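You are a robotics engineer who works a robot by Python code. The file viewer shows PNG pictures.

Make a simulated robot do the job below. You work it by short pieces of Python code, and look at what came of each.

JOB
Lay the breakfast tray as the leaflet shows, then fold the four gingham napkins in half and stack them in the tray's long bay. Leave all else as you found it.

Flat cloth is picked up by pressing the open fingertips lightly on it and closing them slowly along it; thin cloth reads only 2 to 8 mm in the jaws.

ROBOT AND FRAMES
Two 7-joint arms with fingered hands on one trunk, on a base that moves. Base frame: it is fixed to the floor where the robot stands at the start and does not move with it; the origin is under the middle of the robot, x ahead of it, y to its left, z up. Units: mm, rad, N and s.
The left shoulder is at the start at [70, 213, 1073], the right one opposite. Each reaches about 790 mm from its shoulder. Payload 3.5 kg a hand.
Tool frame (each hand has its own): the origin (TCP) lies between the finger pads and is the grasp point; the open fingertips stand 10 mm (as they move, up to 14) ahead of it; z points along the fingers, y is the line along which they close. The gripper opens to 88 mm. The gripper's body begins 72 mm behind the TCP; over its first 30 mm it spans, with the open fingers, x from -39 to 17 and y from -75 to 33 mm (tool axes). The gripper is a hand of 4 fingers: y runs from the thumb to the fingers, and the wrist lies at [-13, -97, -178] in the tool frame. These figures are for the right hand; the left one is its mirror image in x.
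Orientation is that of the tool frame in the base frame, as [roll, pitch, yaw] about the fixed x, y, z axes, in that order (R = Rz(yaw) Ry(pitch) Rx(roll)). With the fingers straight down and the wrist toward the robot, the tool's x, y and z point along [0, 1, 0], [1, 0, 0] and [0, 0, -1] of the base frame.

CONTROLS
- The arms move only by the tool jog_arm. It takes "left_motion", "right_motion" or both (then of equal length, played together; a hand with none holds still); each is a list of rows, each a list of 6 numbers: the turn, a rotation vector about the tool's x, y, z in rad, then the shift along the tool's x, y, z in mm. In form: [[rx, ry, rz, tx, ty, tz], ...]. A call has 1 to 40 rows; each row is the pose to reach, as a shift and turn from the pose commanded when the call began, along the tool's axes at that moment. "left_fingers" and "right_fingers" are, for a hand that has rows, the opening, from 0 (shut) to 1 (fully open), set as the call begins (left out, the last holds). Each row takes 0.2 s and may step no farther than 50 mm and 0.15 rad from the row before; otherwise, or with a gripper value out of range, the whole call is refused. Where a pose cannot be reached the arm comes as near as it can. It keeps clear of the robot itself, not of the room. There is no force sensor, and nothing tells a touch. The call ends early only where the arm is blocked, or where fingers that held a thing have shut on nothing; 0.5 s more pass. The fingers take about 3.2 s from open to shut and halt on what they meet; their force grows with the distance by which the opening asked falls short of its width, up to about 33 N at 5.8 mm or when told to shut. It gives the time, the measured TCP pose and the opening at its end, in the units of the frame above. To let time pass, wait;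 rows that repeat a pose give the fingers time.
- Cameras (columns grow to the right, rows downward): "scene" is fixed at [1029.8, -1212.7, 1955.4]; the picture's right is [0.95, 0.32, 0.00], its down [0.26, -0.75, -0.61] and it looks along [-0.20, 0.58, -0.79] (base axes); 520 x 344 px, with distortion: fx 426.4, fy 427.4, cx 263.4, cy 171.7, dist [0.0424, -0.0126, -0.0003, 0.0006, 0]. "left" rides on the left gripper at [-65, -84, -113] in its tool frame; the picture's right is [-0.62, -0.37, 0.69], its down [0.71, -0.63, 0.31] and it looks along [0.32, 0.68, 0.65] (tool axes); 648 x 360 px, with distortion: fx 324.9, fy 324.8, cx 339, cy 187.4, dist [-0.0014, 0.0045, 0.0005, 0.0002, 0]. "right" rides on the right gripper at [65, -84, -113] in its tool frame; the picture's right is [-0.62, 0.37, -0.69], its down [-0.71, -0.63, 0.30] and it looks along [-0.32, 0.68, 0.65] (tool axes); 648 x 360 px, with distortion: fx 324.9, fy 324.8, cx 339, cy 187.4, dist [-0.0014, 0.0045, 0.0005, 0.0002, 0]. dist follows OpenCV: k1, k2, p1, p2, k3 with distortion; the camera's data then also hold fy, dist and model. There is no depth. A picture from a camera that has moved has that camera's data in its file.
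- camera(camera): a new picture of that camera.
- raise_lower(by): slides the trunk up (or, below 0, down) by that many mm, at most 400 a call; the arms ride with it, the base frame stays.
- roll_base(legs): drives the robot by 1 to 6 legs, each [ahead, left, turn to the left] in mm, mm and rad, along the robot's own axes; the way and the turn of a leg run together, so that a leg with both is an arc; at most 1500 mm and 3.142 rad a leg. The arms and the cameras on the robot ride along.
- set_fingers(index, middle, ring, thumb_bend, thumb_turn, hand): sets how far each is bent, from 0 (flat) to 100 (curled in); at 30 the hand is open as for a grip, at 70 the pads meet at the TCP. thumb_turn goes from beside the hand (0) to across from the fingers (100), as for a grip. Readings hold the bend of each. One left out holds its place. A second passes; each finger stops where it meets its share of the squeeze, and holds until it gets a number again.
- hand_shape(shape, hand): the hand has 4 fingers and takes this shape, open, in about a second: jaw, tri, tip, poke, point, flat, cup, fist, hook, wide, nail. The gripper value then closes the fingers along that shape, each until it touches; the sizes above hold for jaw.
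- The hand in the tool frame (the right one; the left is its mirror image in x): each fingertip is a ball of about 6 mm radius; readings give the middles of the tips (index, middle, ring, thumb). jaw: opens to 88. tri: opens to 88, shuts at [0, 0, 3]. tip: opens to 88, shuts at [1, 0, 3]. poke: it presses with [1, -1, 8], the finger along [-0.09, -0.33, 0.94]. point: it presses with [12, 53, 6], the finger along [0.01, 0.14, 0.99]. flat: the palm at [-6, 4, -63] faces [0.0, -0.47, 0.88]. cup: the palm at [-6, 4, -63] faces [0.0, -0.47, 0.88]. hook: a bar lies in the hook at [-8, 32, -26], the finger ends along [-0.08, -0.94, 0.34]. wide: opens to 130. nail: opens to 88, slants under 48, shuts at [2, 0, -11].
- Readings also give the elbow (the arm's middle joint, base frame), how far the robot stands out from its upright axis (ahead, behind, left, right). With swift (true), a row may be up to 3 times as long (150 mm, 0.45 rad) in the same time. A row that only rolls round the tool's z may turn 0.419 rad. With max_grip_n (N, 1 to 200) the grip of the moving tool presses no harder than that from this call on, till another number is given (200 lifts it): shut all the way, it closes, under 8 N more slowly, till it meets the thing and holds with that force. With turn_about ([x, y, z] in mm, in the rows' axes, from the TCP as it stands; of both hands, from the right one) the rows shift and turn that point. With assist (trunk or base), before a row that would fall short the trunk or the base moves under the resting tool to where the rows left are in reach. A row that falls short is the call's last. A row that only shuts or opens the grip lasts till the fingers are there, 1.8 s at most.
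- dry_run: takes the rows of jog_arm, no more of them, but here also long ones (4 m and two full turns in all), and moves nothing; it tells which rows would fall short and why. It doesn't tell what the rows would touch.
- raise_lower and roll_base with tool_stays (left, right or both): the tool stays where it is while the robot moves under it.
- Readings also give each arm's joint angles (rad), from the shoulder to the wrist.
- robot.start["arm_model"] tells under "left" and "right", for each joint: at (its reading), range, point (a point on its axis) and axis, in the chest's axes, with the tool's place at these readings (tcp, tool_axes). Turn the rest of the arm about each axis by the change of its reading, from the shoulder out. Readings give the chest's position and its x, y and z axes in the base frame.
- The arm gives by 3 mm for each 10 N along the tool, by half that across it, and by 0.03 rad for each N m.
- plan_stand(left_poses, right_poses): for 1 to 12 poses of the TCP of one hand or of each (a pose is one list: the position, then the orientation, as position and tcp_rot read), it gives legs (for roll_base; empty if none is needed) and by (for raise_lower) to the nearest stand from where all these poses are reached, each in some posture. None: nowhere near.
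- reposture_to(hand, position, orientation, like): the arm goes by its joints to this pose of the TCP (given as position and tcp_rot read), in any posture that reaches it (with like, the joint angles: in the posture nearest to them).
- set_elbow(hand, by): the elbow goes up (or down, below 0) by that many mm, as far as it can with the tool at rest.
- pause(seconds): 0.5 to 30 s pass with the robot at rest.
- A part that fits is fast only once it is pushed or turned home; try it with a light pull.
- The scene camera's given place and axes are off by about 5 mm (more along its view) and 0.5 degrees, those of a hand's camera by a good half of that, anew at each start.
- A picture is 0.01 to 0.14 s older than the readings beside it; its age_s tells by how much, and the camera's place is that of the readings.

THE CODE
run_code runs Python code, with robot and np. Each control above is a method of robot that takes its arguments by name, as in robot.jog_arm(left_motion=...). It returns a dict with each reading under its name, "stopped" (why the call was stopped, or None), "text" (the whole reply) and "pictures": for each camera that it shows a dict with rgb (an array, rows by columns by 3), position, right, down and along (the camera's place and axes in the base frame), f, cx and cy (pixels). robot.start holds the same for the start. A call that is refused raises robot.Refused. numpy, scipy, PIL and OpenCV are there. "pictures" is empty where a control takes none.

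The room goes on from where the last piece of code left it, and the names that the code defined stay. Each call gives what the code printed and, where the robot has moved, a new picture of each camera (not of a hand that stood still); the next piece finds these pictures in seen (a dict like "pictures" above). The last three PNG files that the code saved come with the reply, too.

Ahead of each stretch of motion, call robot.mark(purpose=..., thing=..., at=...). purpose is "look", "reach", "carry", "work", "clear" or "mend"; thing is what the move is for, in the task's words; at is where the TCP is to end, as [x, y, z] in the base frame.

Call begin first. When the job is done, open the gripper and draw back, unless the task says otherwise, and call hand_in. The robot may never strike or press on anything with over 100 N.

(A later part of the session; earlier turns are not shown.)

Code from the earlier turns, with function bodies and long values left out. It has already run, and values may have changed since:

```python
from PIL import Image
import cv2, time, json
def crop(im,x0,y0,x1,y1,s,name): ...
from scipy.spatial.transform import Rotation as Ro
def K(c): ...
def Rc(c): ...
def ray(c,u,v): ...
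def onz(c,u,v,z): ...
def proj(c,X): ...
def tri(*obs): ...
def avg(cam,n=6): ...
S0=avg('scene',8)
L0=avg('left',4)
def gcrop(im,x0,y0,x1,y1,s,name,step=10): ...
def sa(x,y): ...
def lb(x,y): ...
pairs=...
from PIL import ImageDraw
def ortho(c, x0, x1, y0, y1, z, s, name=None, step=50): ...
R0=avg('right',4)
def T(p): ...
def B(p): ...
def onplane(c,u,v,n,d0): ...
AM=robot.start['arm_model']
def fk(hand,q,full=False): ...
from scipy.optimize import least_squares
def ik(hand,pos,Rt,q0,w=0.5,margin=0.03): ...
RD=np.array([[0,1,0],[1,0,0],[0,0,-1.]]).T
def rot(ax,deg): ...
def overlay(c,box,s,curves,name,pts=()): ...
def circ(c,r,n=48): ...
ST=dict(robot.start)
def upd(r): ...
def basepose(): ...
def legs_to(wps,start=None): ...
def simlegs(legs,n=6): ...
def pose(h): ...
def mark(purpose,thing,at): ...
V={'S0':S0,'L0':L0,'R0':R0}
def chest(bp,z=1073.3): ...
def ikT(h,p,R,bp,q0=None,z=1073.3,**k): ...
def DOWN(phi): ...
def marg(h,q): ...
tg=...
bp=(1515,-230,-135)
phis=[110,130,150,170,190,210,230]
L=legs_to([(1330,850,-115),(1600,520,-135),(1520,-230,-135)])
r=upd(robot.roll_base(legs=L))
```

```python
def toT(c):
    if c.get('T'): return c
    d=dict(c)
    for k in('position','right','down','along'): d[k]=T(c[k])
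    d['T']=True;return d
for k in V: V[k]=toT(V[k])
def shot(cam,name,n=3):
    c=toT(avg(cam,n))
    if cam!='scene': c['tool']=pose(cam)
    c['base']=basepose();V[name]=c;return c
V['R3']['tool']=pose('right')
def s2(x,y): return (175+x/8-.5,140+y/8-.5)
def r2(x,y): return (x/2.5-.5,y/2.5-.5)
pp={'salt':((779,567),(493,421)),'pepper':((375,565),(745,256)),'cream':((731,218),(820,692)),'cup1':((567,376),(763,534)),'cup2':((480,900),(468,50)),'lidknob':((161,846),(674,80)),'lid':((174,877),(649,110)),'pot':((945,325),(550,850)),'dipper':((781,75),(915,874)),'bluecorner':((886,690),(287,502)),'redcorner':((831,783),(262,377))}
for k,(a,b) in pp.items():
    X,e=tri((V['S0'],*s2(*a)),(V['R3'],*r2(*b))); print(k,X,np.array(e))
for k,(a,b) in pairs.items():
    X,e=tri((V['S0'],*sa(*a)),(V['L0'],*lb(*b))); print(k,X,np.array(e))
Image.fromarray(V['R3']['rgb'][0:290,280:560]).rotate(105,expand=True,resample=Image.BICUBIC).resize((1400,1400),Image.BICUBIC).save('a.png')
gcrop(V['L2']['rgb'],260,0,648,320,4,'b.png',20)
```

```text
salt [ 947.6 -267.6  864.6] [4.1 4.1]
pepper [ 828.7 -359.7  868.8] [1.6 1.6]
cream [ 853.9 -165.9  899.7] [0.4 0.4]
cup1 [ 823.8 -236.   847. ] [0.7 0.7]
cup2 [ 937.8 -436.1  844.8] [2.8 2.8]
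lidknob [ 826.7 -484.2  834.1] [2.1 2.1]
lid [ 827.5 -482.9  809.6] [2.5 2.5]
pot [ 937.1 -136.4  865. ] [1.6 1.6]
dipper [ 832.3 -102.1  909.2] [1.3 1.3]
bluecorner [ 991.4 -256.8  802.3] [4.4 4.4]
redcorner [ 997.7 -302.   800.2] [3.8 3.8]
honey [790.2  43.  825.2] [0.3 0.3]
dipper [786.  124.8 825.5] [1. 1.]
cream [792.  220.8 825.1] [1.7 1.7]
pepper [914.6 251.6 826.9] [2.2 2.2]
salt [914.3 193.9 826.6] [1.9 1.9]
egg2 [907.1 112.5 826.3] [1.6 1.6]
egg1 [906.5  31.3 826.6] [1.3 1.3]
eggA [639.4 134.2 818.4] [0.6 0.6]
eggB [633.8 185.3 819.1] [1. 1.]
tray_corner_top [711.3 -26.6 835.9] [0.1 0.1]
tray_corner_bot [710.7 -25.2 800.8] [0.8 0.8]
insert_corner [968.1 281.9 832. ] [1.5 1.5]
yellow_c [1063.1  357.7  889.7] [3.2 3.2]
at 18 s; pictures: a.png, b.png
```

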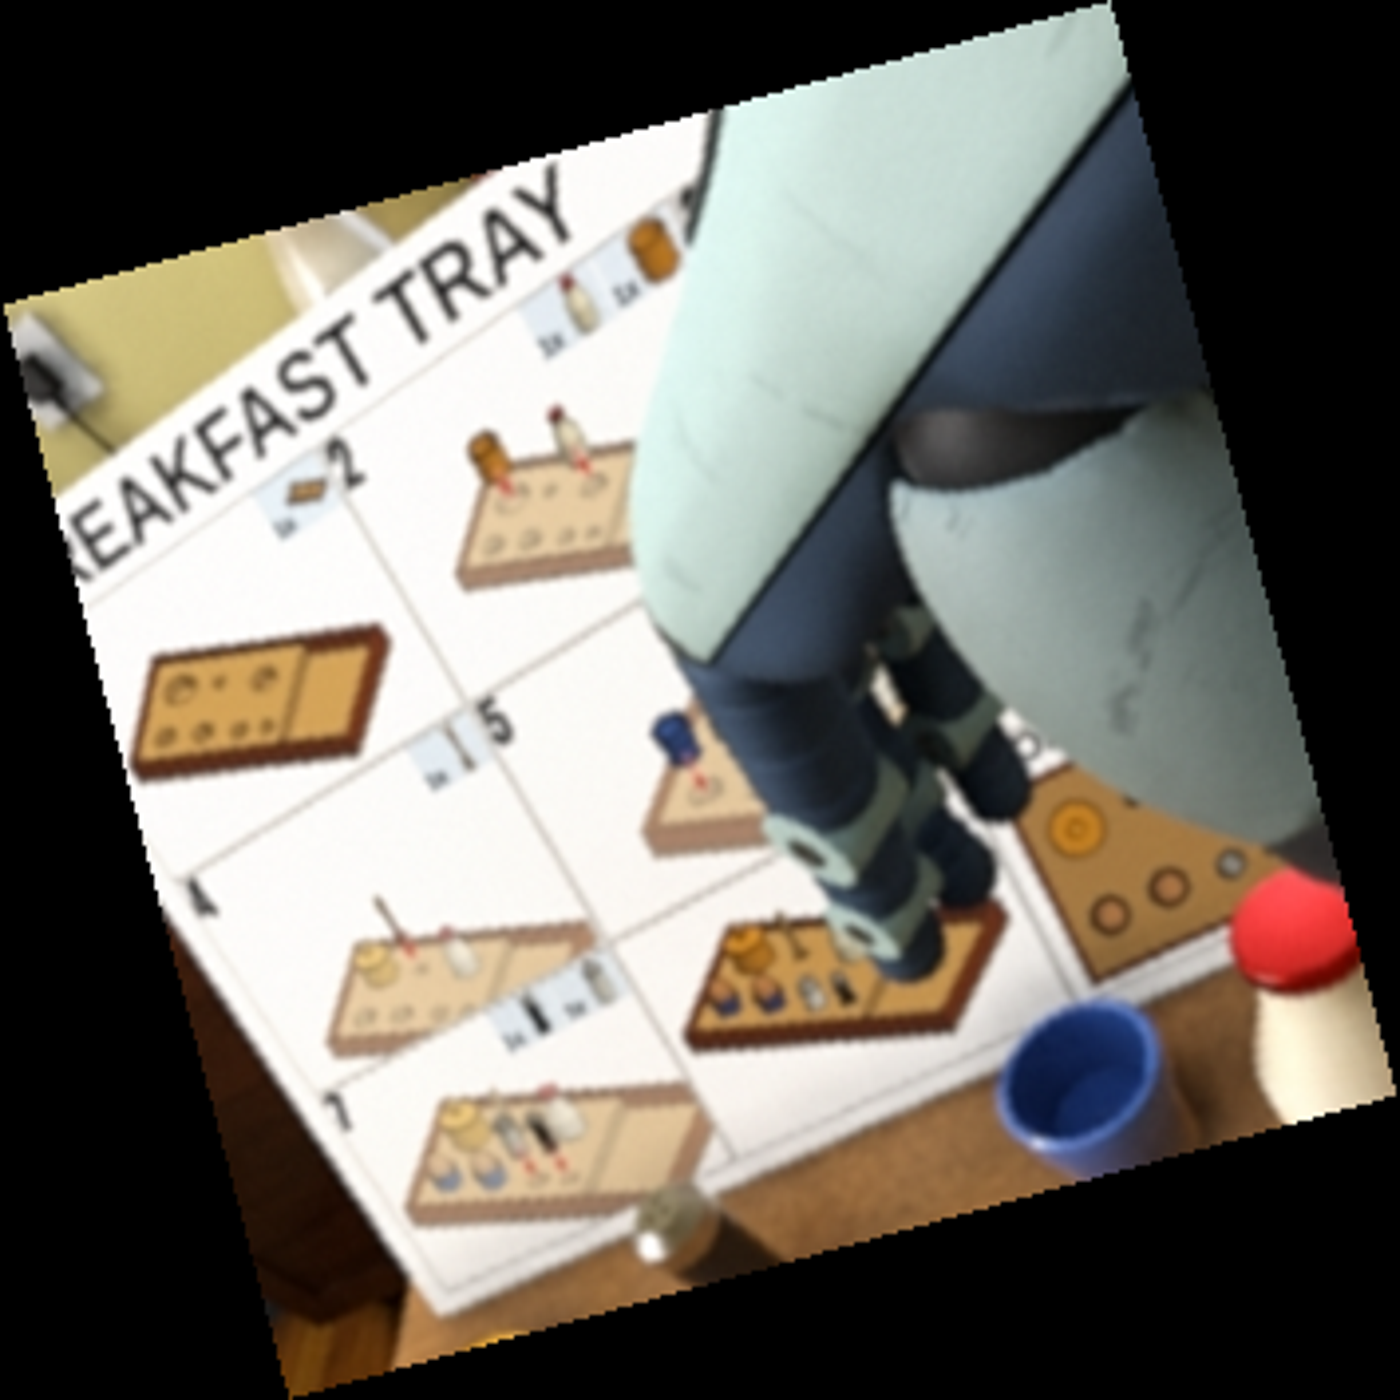

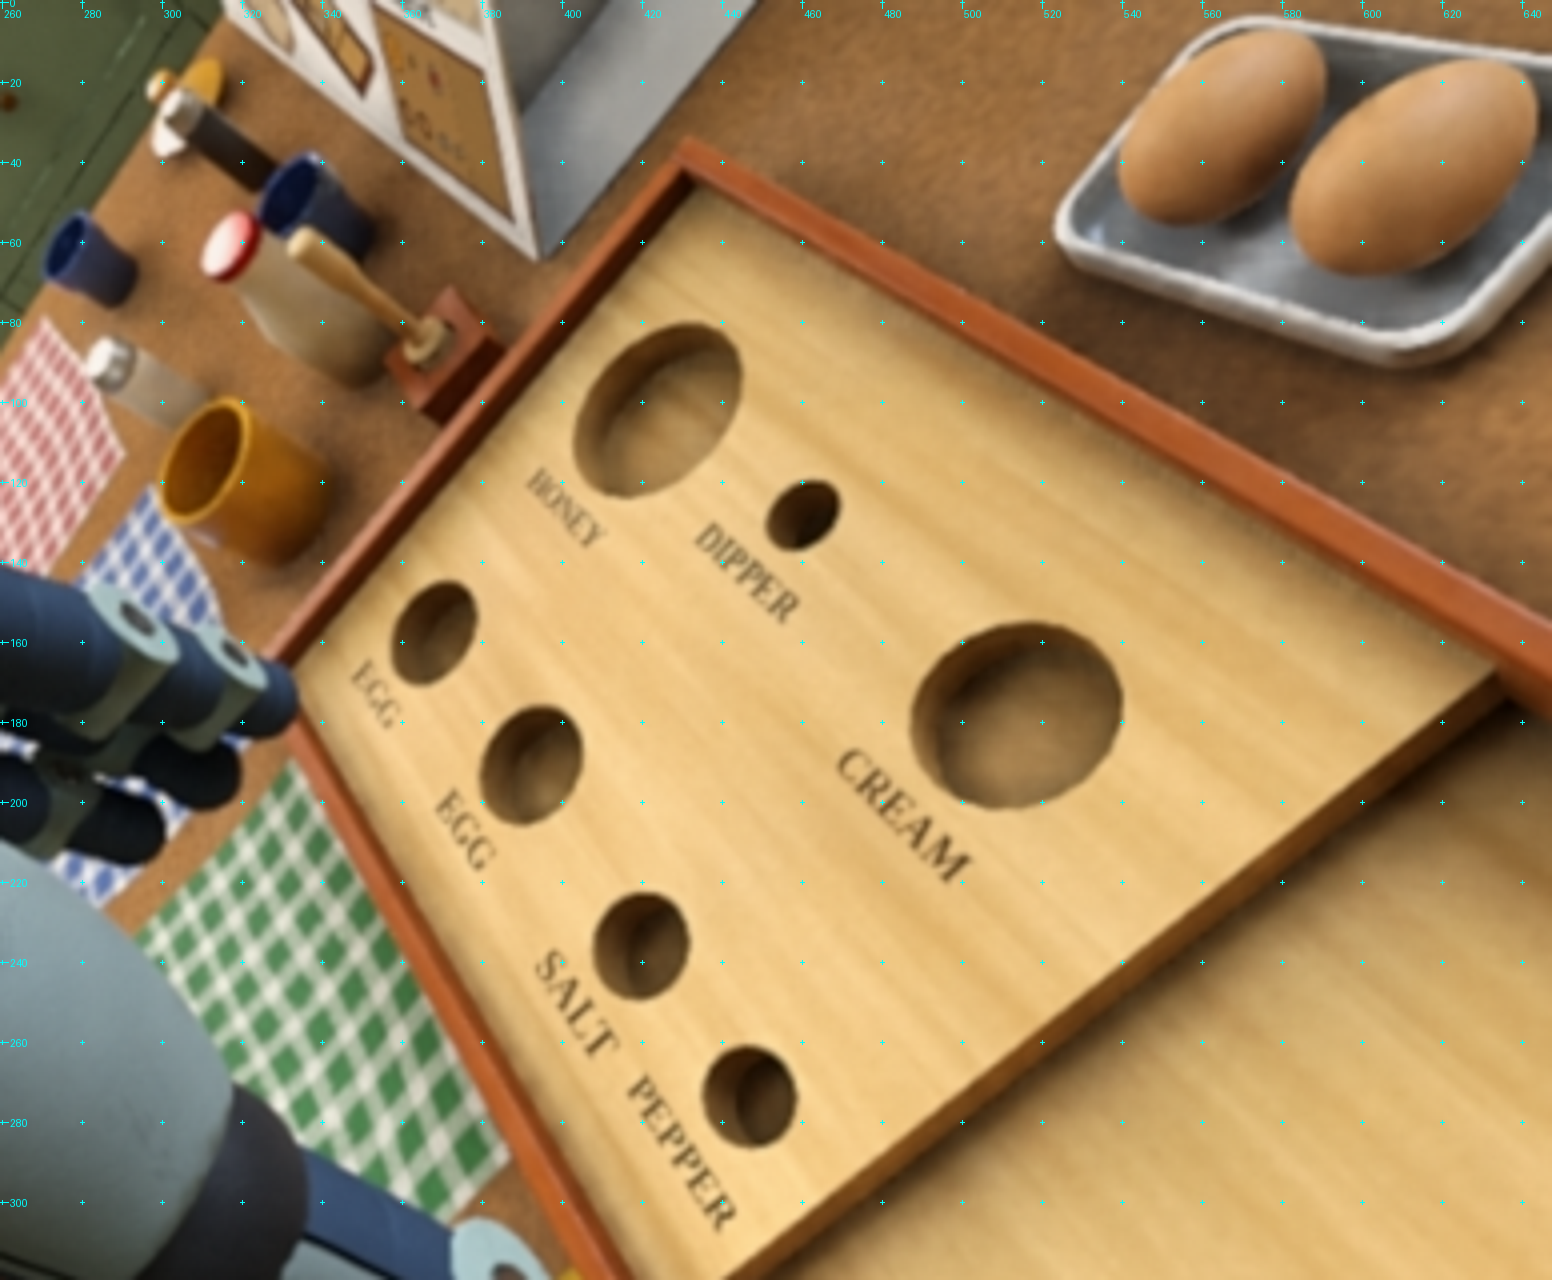

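```python
from scipy.ndimage import map_coordinates, gaussian_filter
def edges(c,P3,closed=True,w=3.0,thr=4):
    p=proj(c,P3);im=c['rgb'].astype(float)
    t=np.gradient(p,axis=0);n=np.c_[t[:,1],-t[:,0]];n/=np.linalg.norm(n,axis=1)[:,None]+1e-9
    s=np.arange(-w-1,w+1.01,.25);out=[];idx=[]
    for i in range(len(p)):
        xy=p[i]+s[:,None]*n[i]
        if xy.min()<1 or xy[:,0].max()>im.shape[1]-2 or xy[:,1].max()>im.shape[0]-2: continue
        v=np.stack([map_coordinates(im[:,:,k],[xy[:,1],xy[:,0]],order=1) for k in range(3)],1)
        g=np.linalg.norm(np.gradient(gaussian_filter(v,(2,0)),axis=0),axis=1)*4
        j=4+g[4:-4].argmax()
        if g[j]<thr or j in(4,len(g)-5): continue
        dd=.5*(g[j-1]-g[j+1])/(g[j-1]-2*g[j]+g[j+1]);out.append(p[i]+(s[j]+dd*.25)*n[i]);idx.append(i)
    return np.array(out),np.array(idx)
def rays(c,uv):
    p=cv2.undistortPoints(np.array(uv,float).reshape(-1,1,2),K(c),np.array(c['dist'])).reshape(-1,2)
    d=np.c_[p,np.ones(len(p))]@Rc(c);return d/np.linalg.norm(d,axis=1)[:,None]
def onzs(c,uv,z):
    d=rays(c,uv);return c['position']+d*((z-c['position'][2])/d[:,2])[:,None]
def fitcirc(c,cen,r,ws=(5,3,2),arc=None,fixr=False):
    cen=np.array(cen,float)
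    for w in ws:
        P3=circ(cen,r,72)
        if arc is not None:
            t=np.radians(np.linspace(arc[0],arc[1],50));P3=cen+np.c_[r*np.cos(t),r*np.sin(t),0*t]
        e,_=edges(c,P3,w=w)
        if len(e)<10: return None
        X=onzs(c,e,cen[2])[:,:2]
        s=least_squares(lambda x:np.linalg.norm(X-x[:2],axis=1)-(r if fixr else x[2]),[*cen[:2],r],loss='cauchy',f_scale=.4)
        cen[:2]=s.x[:2]
        if not fixr:r=s.x[2]
    return cen,r,np.median(abs(s.fun)),e
HOLE={'honey':((790,43),33),'dipper':((786,125),12),'cream':((792,221),26),'pepper':((914.6,251.6),14),'salt':((914.3,194),18),'egg2':((907,112.5),22),'egg1':((906.5,31),22)}
for k,(c0,r) in HOLE.items():
    print(k,end=' ')
    for v in('S0','L0','L1','L2'):
        f=fitcirc(V[v],[*c0,826],r,ws=(2,1.5,1.5) if v=='S0' else (7,4,2))
        if f: print('|',v,f[0][:2],'r%.1f e%.2f'%(f[1],f[2]),end=' ')
    print()
def ball(c,X,r):
    d=X-c['position'];d/=np.linalg.norm(d);u=np.cross(d,[0,0,1.]);u/=np.linalg.norm(u);v=np.cross(d,u)
    t=np.linspace(0,2*np.pi,37);return X+r*(np.cos(t)[:,None]*u+np.sin(t)[:,None]*v)
c=V['R3'];p,R=c['tool']
overlay(c,(220,120,460,360),5,[ball(c,p+R@np.array(t),6) for t in ST['right_fingertips']],'a.png')
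print((c['position']-p)@R, np.round(Rc(c)@R,4).tolist())
```

```text
honey | S0 [790.9  41.8] r34.1 e0.35 | L0 [790.8  44.2] r34.6 e0.12 | L1 [788.8  41.2] r34.6 e0.10 | L2 [786.3  32.6] r34.6 e0.13 
dipper | S0 [787.  122.8] r11.8 e0.27 | L0 [786.8 125.8] r12.2 e0.09 | L1 [784.6 122.5] r12.3 e0.06 | L2 [782.  114.5] r12.1 e0.08 
cream | S0 [792.7 218.3] r26.1 e0.38 | L0 [793.  222.8] r26.6 e0.15 | L1 [790.6 219.2] r26.6 e0.08 | L2 [787.8 211.7] r26.5 e0.10 
pepper | S0 [914.8 249.7] r13.6 e0.25 | L0 [917.7 254.9] r13.9 e0.11 | L1 [914.9 250.9] r14.2 e0.09 | L2 [911.4 243. ] r14.2 e0.07 
salt | S0 [914.3 191.9] r16.7 e0.20 | L0 [916.9 196.6] r17.1 e0.12 | L1 [914.2 192.6] r17.2 e0.07 | L2 [911.1 184.7] r17.3 e0.07 
egg2 | S0 [907.3 111.2] r21.9 e0.40 | L0 [909.4 114.7] r22.4 e0.11 | L1 [907.1 111.2] r22.4 e0.12 | L2 [904.4 102.8] r22.4 e0.11 
egg1 | S0 [906.4  30.8] r22.0 e0.27 | L0 [908.3  33. ] r22.3 e0.11 | L1 [906.2  29.8] r22.4 e0.09 | L2 [903.7  20.6] r22.2 e0.10 
[  64.6  -84.2 -112.6] [[-0.6199, 0.3677, -0.6932], [-0.7142, -0.6302, 0.3044], [-0.325, 0.6837, 0.6534]]
at 18 s; pictures: a.png
```

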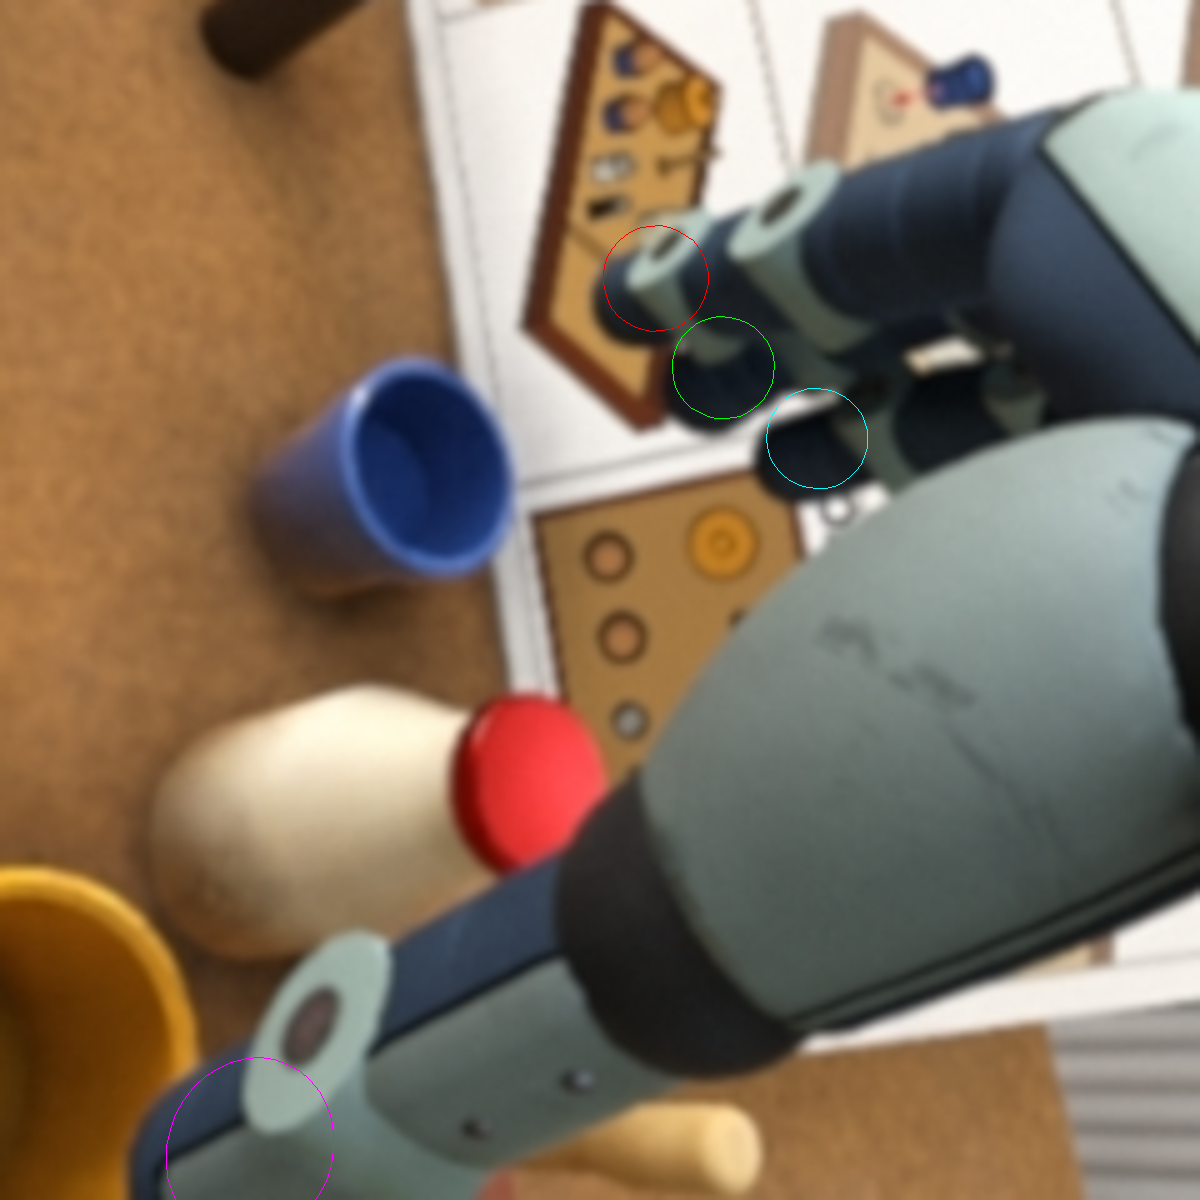

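```python
from scipy.spatial.transform import Slerp
CMD={}
def sync(h):
    p,R=pose(h);phi=np.degrees(np.arctan2(R[1,1],R[0,1]));Rn=DOWN(phi)
    CMD[h]=(p.copy(),Rn if ang(Rn,R)<0.015 else R)
def ang(A,Bm): return np.linalg.norm(Ro.from_matrix(A.T@Bm).as_rotvec())
sync('left');sync('right')
def dense(p0,R0,wps,blend=40):
    Ps=[np.array(p0,float)];Rs=[R0]
    for w in wps:
        if isinstance(w,tuple) and len(w)==2: p,R=w
        else: p,R=w,None
        Ps.append(Ps[-1] if p is None else np.array(p,float));Rs.append(Rs[-1] if R is None else R)
    n=len(Ps);d=[max(np.linalg.norm(Ps[i+1]-Ps[i]),1e-6) for i in range(n-1)]
    bl=blend if hasattr(blend,'__len__') else [blend]*n
    def at(i,t): return Ps[i]+(Ps[i+1]-Ps[i])*t, Rs[i]@Ro.from_rotvec(Ro.from_matrix(Rs[i].T@Rs[i+1]).as_rotvec()*t).as_matrix()
    def mix(a,b,t): return a[0]+(b[0]-a[0])*t, a[1]@Ro.from_rotvec(Ro.from_matrix(a[1].T@b[1]).as_rotvec()*t).as_matrix()
    out=[];t0=0
    for i in range(n-1):
        t1=1 if i==n-2 else 1-min(bl[i]/d[i],.5 if i>0 else .7)
        out+=[at(i,t) for t in np.linspace(t0,t1,20)]
        if i<n-2:
            t0=min(bl[i]/d[i+1],.5 if i<n-3 else .7);a=at(i,t1);m=at(i,1);b=at(i+1,t0)
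            out+=[mix(mix(a,m,t),mix(m,b,t),t) for t in np.linspace(0,1,20)[1:-1]]
    return out
def profile(Ltot,s0,s1,acc=.3):
    # step lengths (<=1) that sum to Ltot, easing from s0 to s1
    n=1
    while True:
        st=np.array([min(1,s0+acc*i,s1+acc*(n-1-i)) for i in range(n)])
        if st.sum()>=Ltot-1e-9: return np.cumsum(st)/st.sum()
        n+=1
def plan(specs,v=42,w=.125,s0=.35,s1=.25,blend=40,acc=.3):
    D={h:dense(*CMD[h],wps,blend) for h,wps in specs.items()}
    Ls={h:np.r_[0,np.cumsum([max(np.linalg.norm(d[i+1][0]-d[i][0])/v,ang(d[i][1],d[i+1][1])/w,1e-9) for i in range(len(d)-1)])] for h,d in D.items()}
    lens=set(len(d) for d in D.values())
    if len(lens)==1 and len(D)>1:
        c=np.r_[0,np.cumsum(np.max([np.diff(l) for l in Ls.values()],0))];Ls={h:c for h in D}
    fr=profile(max(l[-1] for l in Ls.values()),s0,s1,acc);res={}
    for h,d in D.items():
        o=[]
        for f in fr:
            x=np.interp(f*Ls[h][-1],Ls[h],np.arange(len(d)));i=min(int(x),len(d)-2);t=x-i
            o.append((d[i][0]+(d[i+1][0]-d[i][0])*t,d[i][1]@Ro.from_rotvec(Ro.from_matrix(d[i][1].T@d[i+1][1]).as_rotvec()*t).as_matrix()))
        res[h]=o
    return res
def torows(h,ps):
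    p0,R0=CMD[h];return [[*map(float,Ro.from_matrix(R0.T@R).as_rotvec()),*map(float,R0.T@(p-p0))] for p,R in ps]
def play(res,fing=None,grip=None,dry=False,quiet=False,**kw):
    a={h+'_motion':torows(h,ps) for h,ps in res.items()}
    if dry:
        r=robot.dry_run(**a);print(len(list(res.values())[0]),'rows:',r['text'][:700]);return r
    if fing is not None:
        for h in res:
            f=fing.get(h) if isinstance(fing,dict) else fing
            if f is not None:a[h+'_fingers']=float(np.clip(f/88,0,1))
    if grip is not None:a['max_grip_n']=grip
    r=upd(robot.jog_arm(**a,**kw))
    for h,ps in res.items():
        CMD[h]=ps[-1];p,R=pose(h);e=p-CMD[h][0];ea=Ro.from_matrix(R@CMD[h][1].T).as_rotvec()
        if not quiet: print(h,'t=%.1f'%r['time'],'at',p,'err',e,'rot err mrad',ea*1000,'open',ST[h+'_opening'])
        if r.get('stopped'): print(r['text'][:600]);CMD[h]=(p,R)
    return r
def go(h,wps,fing=None,grip=None,dry=False,hold=0,**k):
    res=plan({h:wps},**k);res[h]+= [res[h][-1]]*hold
    return play(res,fing,grip,dry)
def grip(h,mm,n=None,rows=1): return play({h:[CMD[h]]*rows},mm,n)
c=V['R3']
for k,cen,r in [('pot',(937,-136,865),32),('cup1',(824,-236,847),24),('cream',(854,-166,900),15)]:
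    pass
def cyl(c,cen,prof):
    return [circ([cen[0],cen[1],z],r) for z,r in prof]
cv=cyl(c,(936,-136),[(800,32),(865,32)])+cyl(c,(824,-236),[(800,17),(847,24)])+cyl(c,(854,-166),[(800,24),(860,24),(900,14)])+cyl(c,(947.6,-267.6),[(800,15.5),(865,13)])+cyl(c,(828.7,-359.7),[(800,12.5),(869,11)])+cyl(c,(827.5,-483),[(809,34),(834,9)])
overlay(c,(120,0,400,360),4,cv,'a.png');overlay(V['S0'],(175,140,325,285),8,cv,'b.png')
```

```text
at 18 s; pictures: a.png, b.png
```

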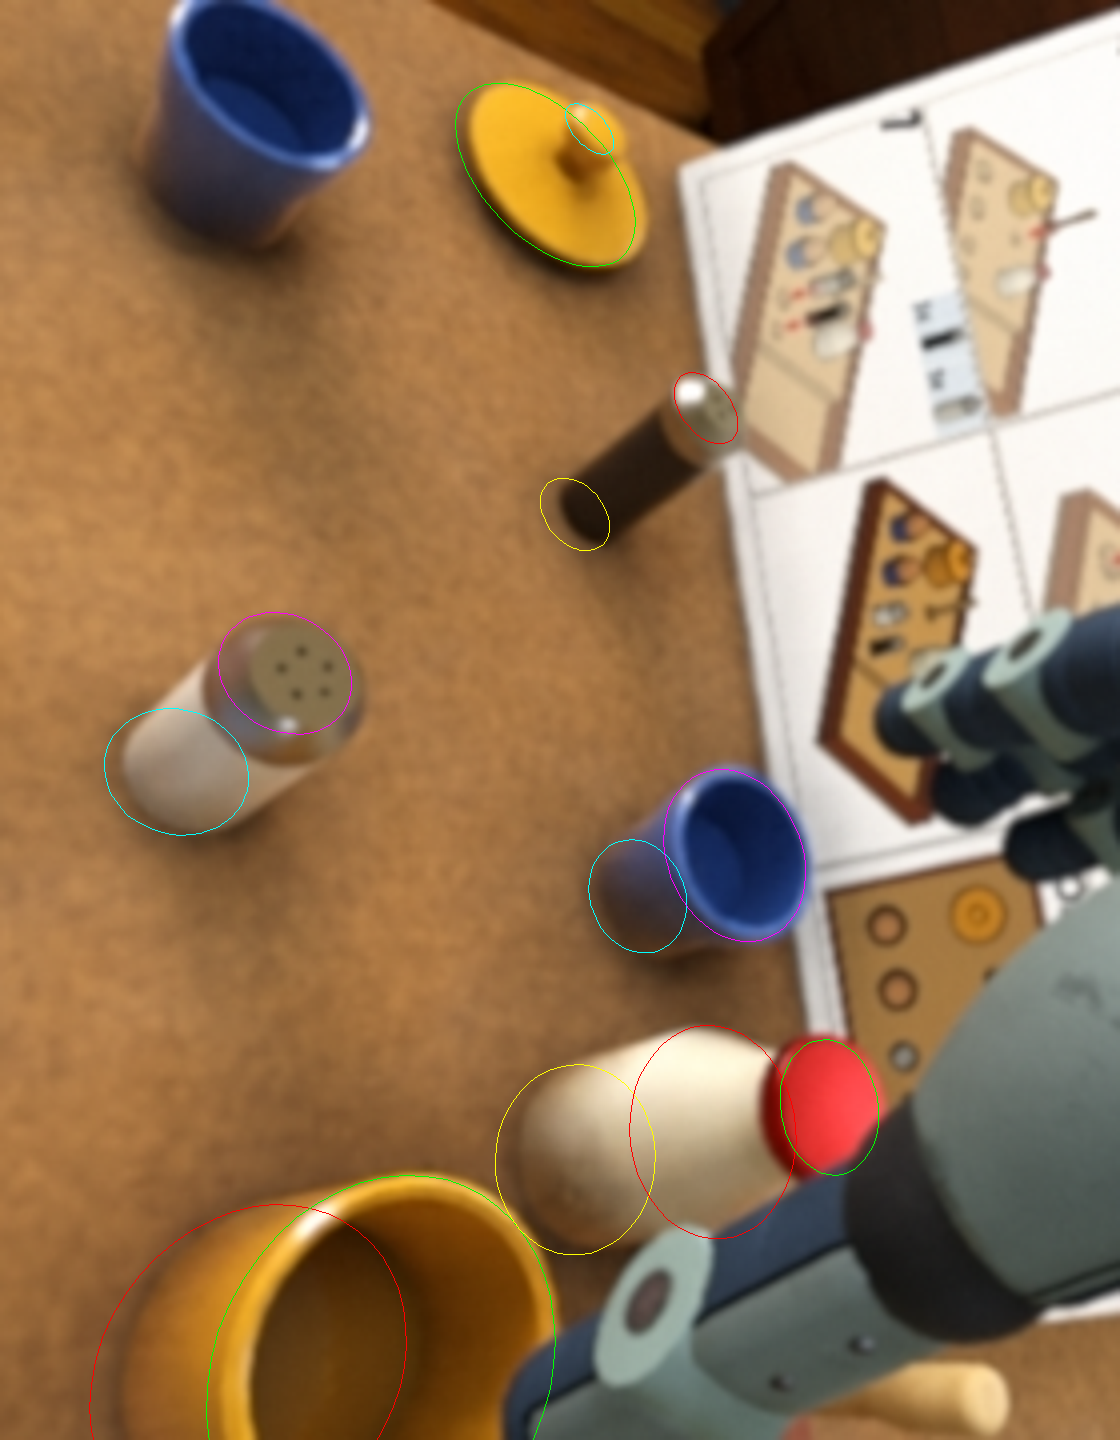

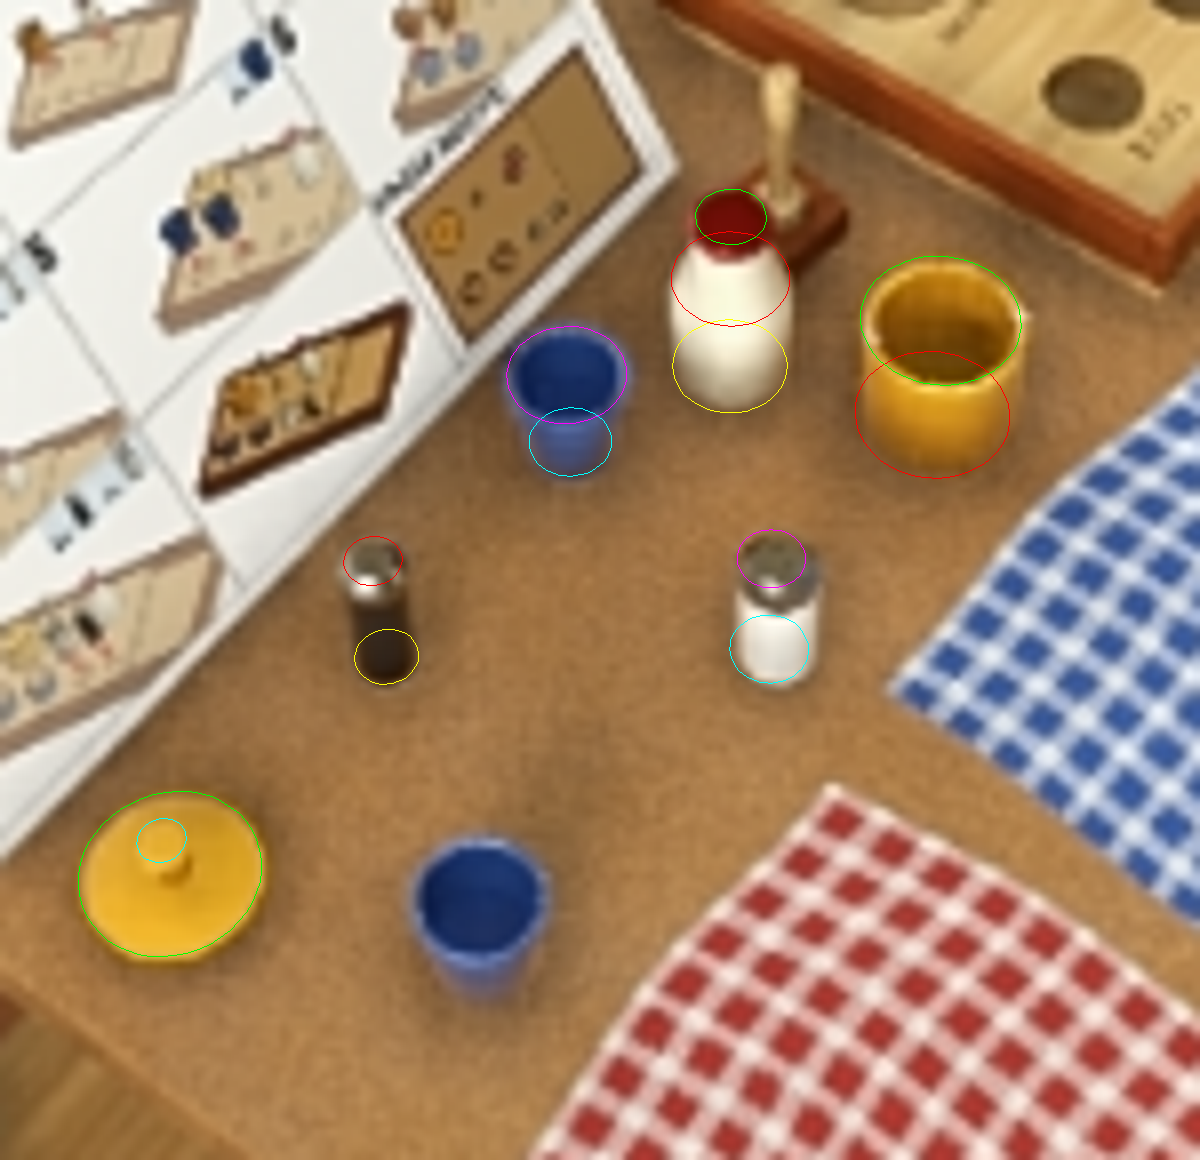

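```python
mark('reach','honey pot',[935,-138,846])
go('right',[((938,-140,965),DOWN(185)),((937,-139,915),DOWN(160))],dry=True)
go('right',[((938,-140,965),DOWN(185)),((937,-139,915),DOWN(160))])
c=shot('right','R4')
gcrop(c['rgb'],60,0,460,360,3,'a.png',20)
```

```text
12 rows: every row is in reach
right fingertips at the last pose, as now bent (base frame): [[812.0, -389.0, 913.0], [819.0, -378.0, 912.0], [828.0, -366.0, 915.0], [893.0, -445.0, 915.0]]
right t=21.4 at [ 939.3 -139.2  915.6] err [ 2.3 -0.2  0.6] rot err mrad [-9.6 -8.9  3.3] open 87.7
at 21 s; pictures: scene, right, a.png
```

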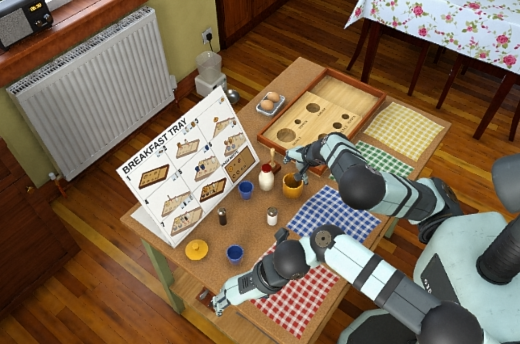

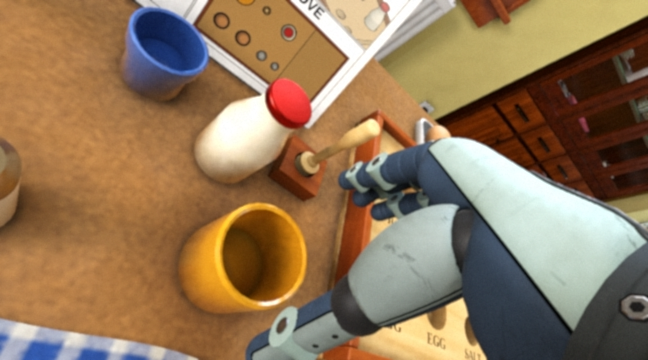

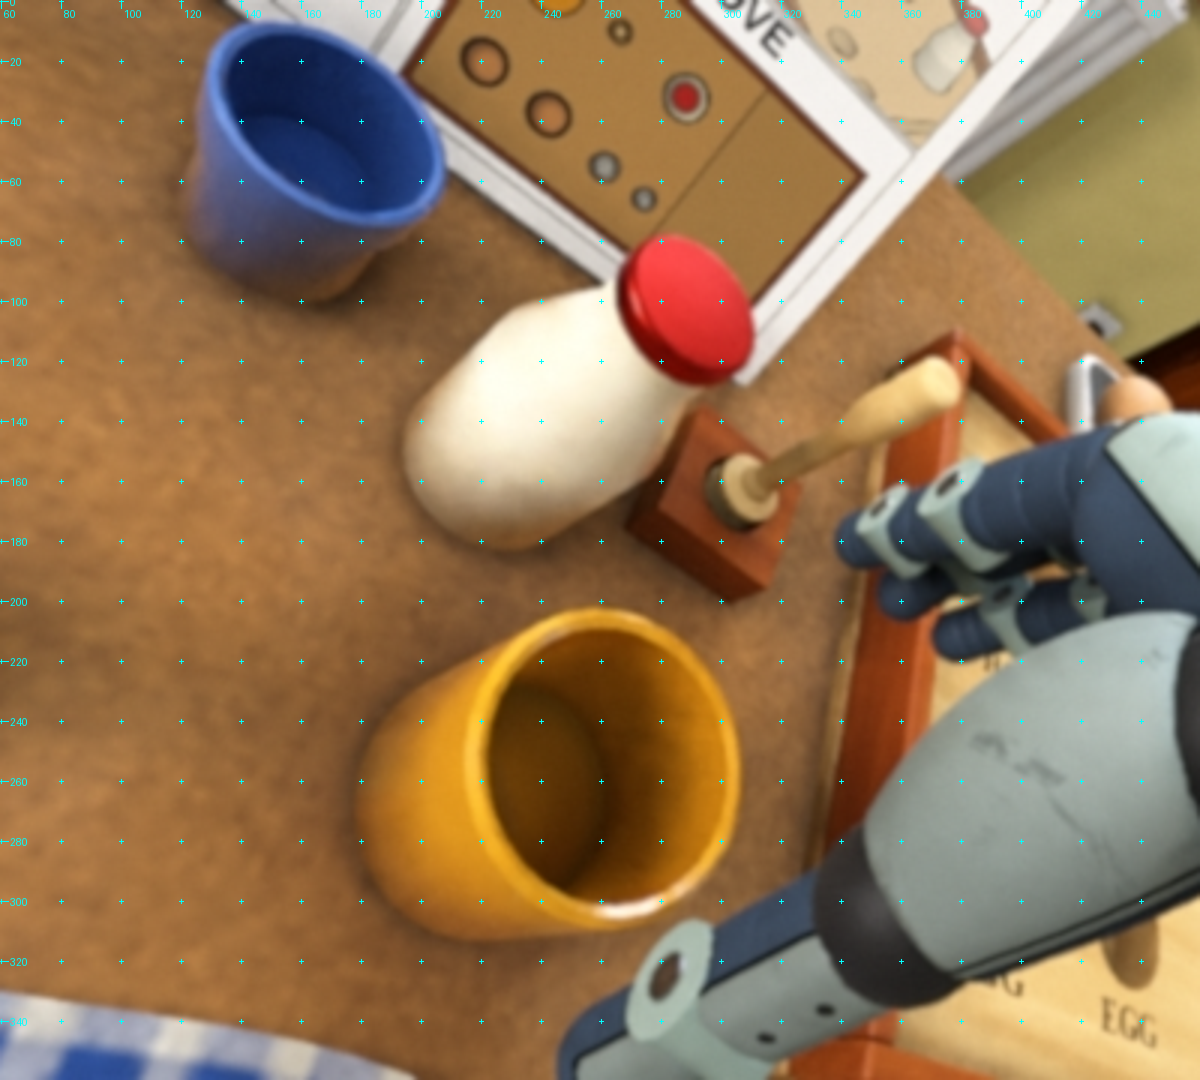

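```python
def hull(c,P3):
    p=proj(c,P3).astype(np.float32);h=cv2.convexHull(p).reshape(-1,2).astype(float);return np.vstack([h,h[:1]])
def resamp(h,step=3):
    s=np.r_[0,np.cumsum(np.linalg.norm(np.diff(h,axis=0),axis=1))];t=np.arange(0,s[-1],step)
    return np.c_[np.interp(t,s,h[:,0]),np.interp(t,s,h[:,1])]
def edges2(c,p,w=3.,thr=4,mask=None):
    im=c.get('feat',c['rgb']).astype(float)
    t=np.roll(p,-1,0)-np.roll(p,1,0);n=np.c_[t[:,1],-t[:,0]];n/=np.linalg.norm(n,axis=1)[:,None]+1e-9
    s=np.arange(-w-1,w+1.01,.25);out=[]
    for i in range(len(p)):
        xy=p[i]+s[:,None]*n[i]
        if xy.min()<1 or xy[:,0].max()>im.shape[1]-2 or xy[:,1].max()>im.shape[0]-2: continue
        if mask is not None and mask(p[i]): continue
        v=np.stack([map_coordinates(im[:,:,k],[xy[:,1],xy[:,0]],order=1) for k in range(im.shape[2])],1)
        g=np.linalg.norm(np.gradient(gaussian_filter(v,(2,0)),axis=0),axis=1)*4
        j=4+g[4:-4].argmax()
        if g[j]<thr or j in(4,len(g)-5): continue
        dd=.5*(g[j-1]-g[j+1])/(g[j-1]-2*g[j]+g[j+1]);out.append(p[i]+(s[j]+dd*.25)*n[i])
    return np.array(out).reshape(-1,2)
def sdist(h,e):
    a=h[:-1];d=np.diff(h,axis=0);n=np.c_[d[:,1],-d[:,0]];n/=np.linalg.norm(n,axis=1)[:,None]+1e-12
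    if ((h[:-1].mean(0)-a)*n).sum(1).mean()>0:n=-n
    return ((e[:,None]-a[None])*n[None]).sum(2).max(1)
def chroma(c):
    im=c['rgb'].astype(float)+12;l=np.log(im);d=dict(c);d['feat']=np.dstack([(l[...,0]-l[...,1])*150,(l[...,1]-l[...,2])*150,l.mean(2)*40]);return d
def fitsil(views,model,x0,ws=(6,3,2),prior=None,show=None,mask=None,s=4,thr=4):
    x=np.array(x0,float);x0=x.copy();pr=np.zeros(len(x)) if prior is None else np.array(prior,float)
    for w in ws:
        E=[[edges2(c,resamp(hull(c,P3),2),w,thr,mask) for P3 in model(x)] for c in views]
        def f(x):
            M=model(x);return np.concatenate([sdist(hull(c,P3),e) for c,Ec in zip(views,E) for P3,e in zip(M,Ec) if len(e)]+[pr*(x-x0)])
        sol=least_squares(f,x,loss='cauchy',f_scale=max(.5,w/4),diff_step=None,x_scale=1.,jac=lambda x:np.stack([(f(x+d)-f(x-d))/.1 for d in np.eye(len(x))*.05],1));x=sol.x
    if show:
        ims=[]
        for c,Ec in zip(views,E):
            hs=[hull(c,P3) for P3 in model(x)];al=np.vstack(hs);x0_,y0_=np.maximum(al.min(0)-15,0).astype(int);x1_,y1_=np.minimum(al.max(0)+15,c['rgb'].shape[1::-1]).astype(int)
            I=Image.fromarray(c['rgb'][y0_:y1_,x0_:x1_]).resize(((x1_-x0_)*s,(y1_-y0_)*s),Image.BICUBIC);d=ImageDraw.Draw(I)
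            for h in hs:d.line([tuple(q) for q in (h+.5-[x0_,y0_])*s],fill=(0,255,0))
            for e in Ec:
                for q in (e+.5-[x0_,y0_])*s:d.ellipse([q[0]-1,q[1]-1,q[0]+1,q[1]+1],fill=(255,0,255))
            ims.append(I)
        side(ims,show)
    return x,float(np.median(abs(sol.fun)))
def side(ims,name):
    W=sum(i.width for i in ims);H=max(i.height for i in ims);O=Image.new('RGB',(W,H));x=0
    for i in ims:O.paste(i,(x,0));x+=i.width
    O.save(name)
def rev(x,y,prof): return np.vstack([circ([x,y,z],r) for z,r in prof])
vs=[chroma(V['R3']),chroma(V['R4'])]
print('pot',fitsil(vs,lambda x:[rev(x[0],x[1],[(x[2]-1.5,x[3]),(x[2],x[3]-1.5),(x[4]+4,x[3]),(x[4],x[3]-3)]),rev(x[0],x[1],[(x[2],x[5])])],[934,-136,865,31.5,804,28],show='a.png'))
print('cup',fitsil(vs,lambda x:[rev(x[0],x[1],[(x[2]-1,x[3]),(x[2],x[3]-1),(x[4],x[5])]),rev(x[0],x[1],[(x[2],x[6])])],[822,-236,847,24,803,18,21],show='b.png'))
print('cream',fitsil(vs,lambda x:[rev(x[0],x[1],[(x[2]-1,x[3]),(x[2],x[3]-1),(x[2]-7,x[3])]),rev(x[0],x[1],[(x[4],x[5]-4),(x[4]+5,x[5]),(x[6],x[5]),(x[2]-10,12)])],[852,-166,900,15,803,24,858],show='c.png'))
def r4(x,y): return (60+x/3-.5,y/3-.5)
print(tri((V['R3'],*r2(915,874)),(V['R4'],*r4(938,383))))
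```

```text
pot (array([ 931.8, -134.7,  858.6,   29. ,  786.8,   28.7]), 0.6245644182512429)
cup (array([ 824.5, -236.9,  850.1,   23.3,  804.6,   15.5,   21.1]), 0.5947977522159084)
cream (array([ 849.6, -166.7,  894.7,   14.6,  797.8,   24.4,  848.2]), 0.34817360610252857)
(array([823. , -99.7, 897.6]), [0.9966369092536711, 0.9966369092537314])
at 21 s; pictures: a.png, b.png, c.png
```

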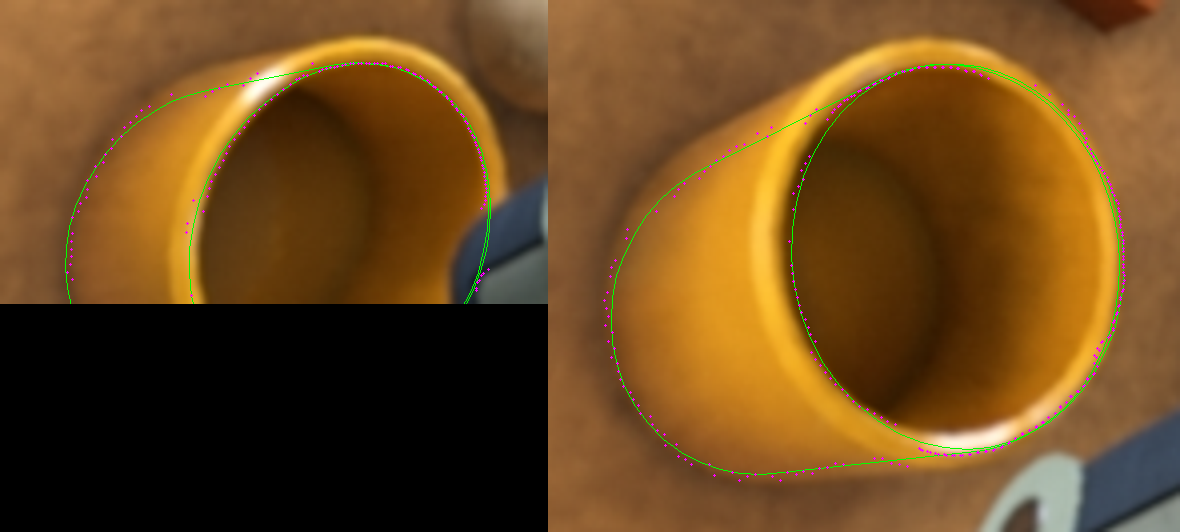

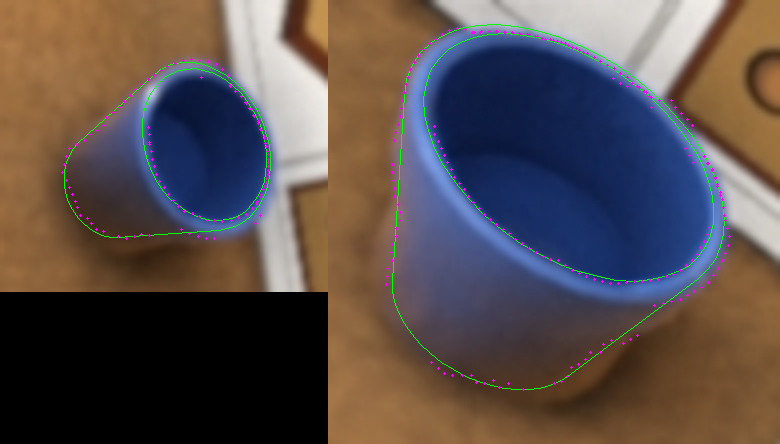

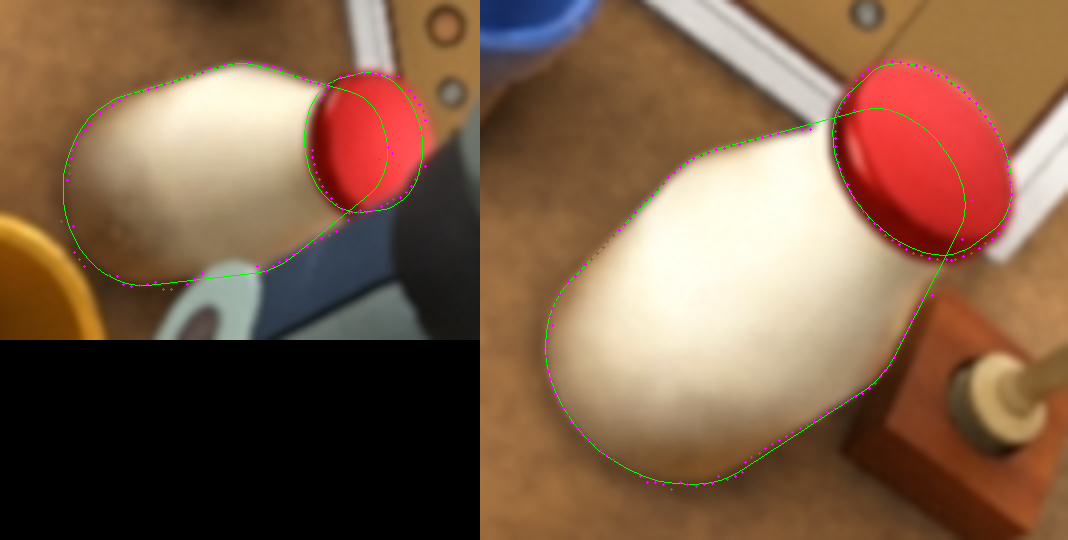

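```python
def err(h): return pose(h)[0]-CMD[h][0]
R=DOWN(160);tgt=np.array([932.5,-135,843])+4*R[:,0]
go('right',[tgt-err('right')+[0,0,35],tgt-err('right')],v=30,blend=15)
grip('right',40,14)
print(ST['right_fingertips'],ST['right_bend'])
c=shot('right','R5')
gcrop(c['rgb'],100,60,500,360,3,'a.png',20)
```

```text
right t=23.0 at [ 930.9 -139.4  842.6] err [ 2.1 -0.8  0.2] rot err mrad [-8.8 -3.8 -0.7] open 87.7
right t=24.5 at [ 931.  -139.6  843.1] err [ 2.2 -1.   0.7] rot err mrad [-8.8 -3.8  1.3] open 57.1
[[4.7, 35.2, 3.9], [-9.5, 35.2, 2.5], [-22.4, 31.5, 0.2], [0.6, -35.3, 3.6]] [44.0, 43.0, 47.0, 46.0, 99.0]
at 25 s; pictures: scene, right, a.png
```

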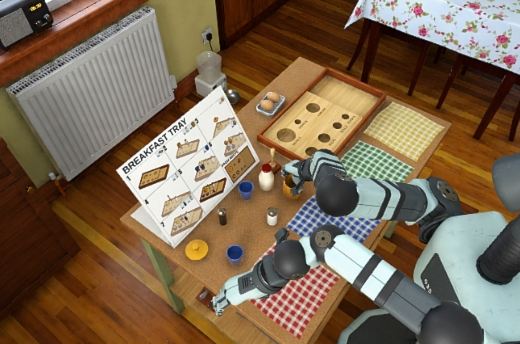

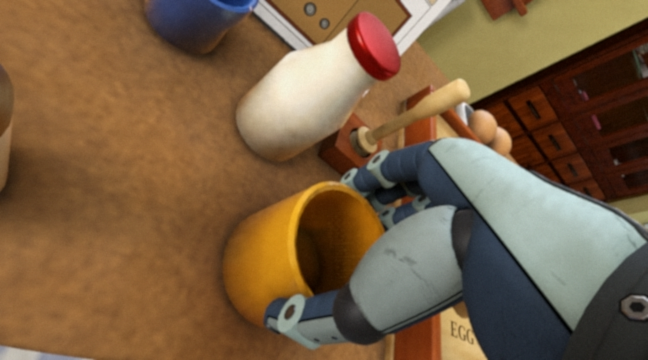

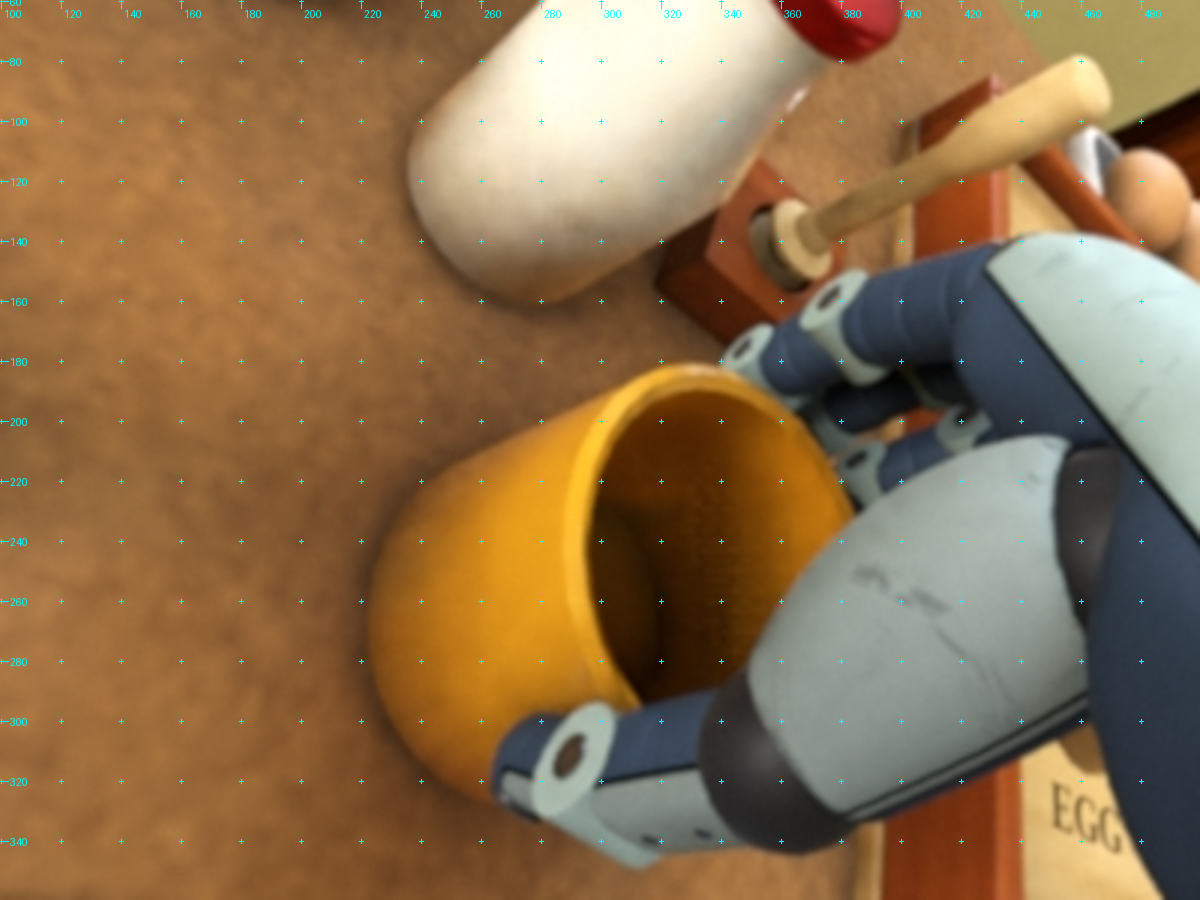

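```python
mark('carry','honey pot',[788,40,851])
go('right',[(929,-138,905),(895,-25,915),(786,40,912),(786,40,889)],blend=[35,60,15])
c=shot('right','R6')
gcrop(c['rgb'],60,0,460,360,3,'a.png',20)
```

```text
right t=27.0 at [787.9  39.5 887.2] err [ 1.9 -0.5 -1.8] rot err mrad [-10.7  -3.1   3.3] open 55.8
at 27 s; pictures: scene, right, a.png
```

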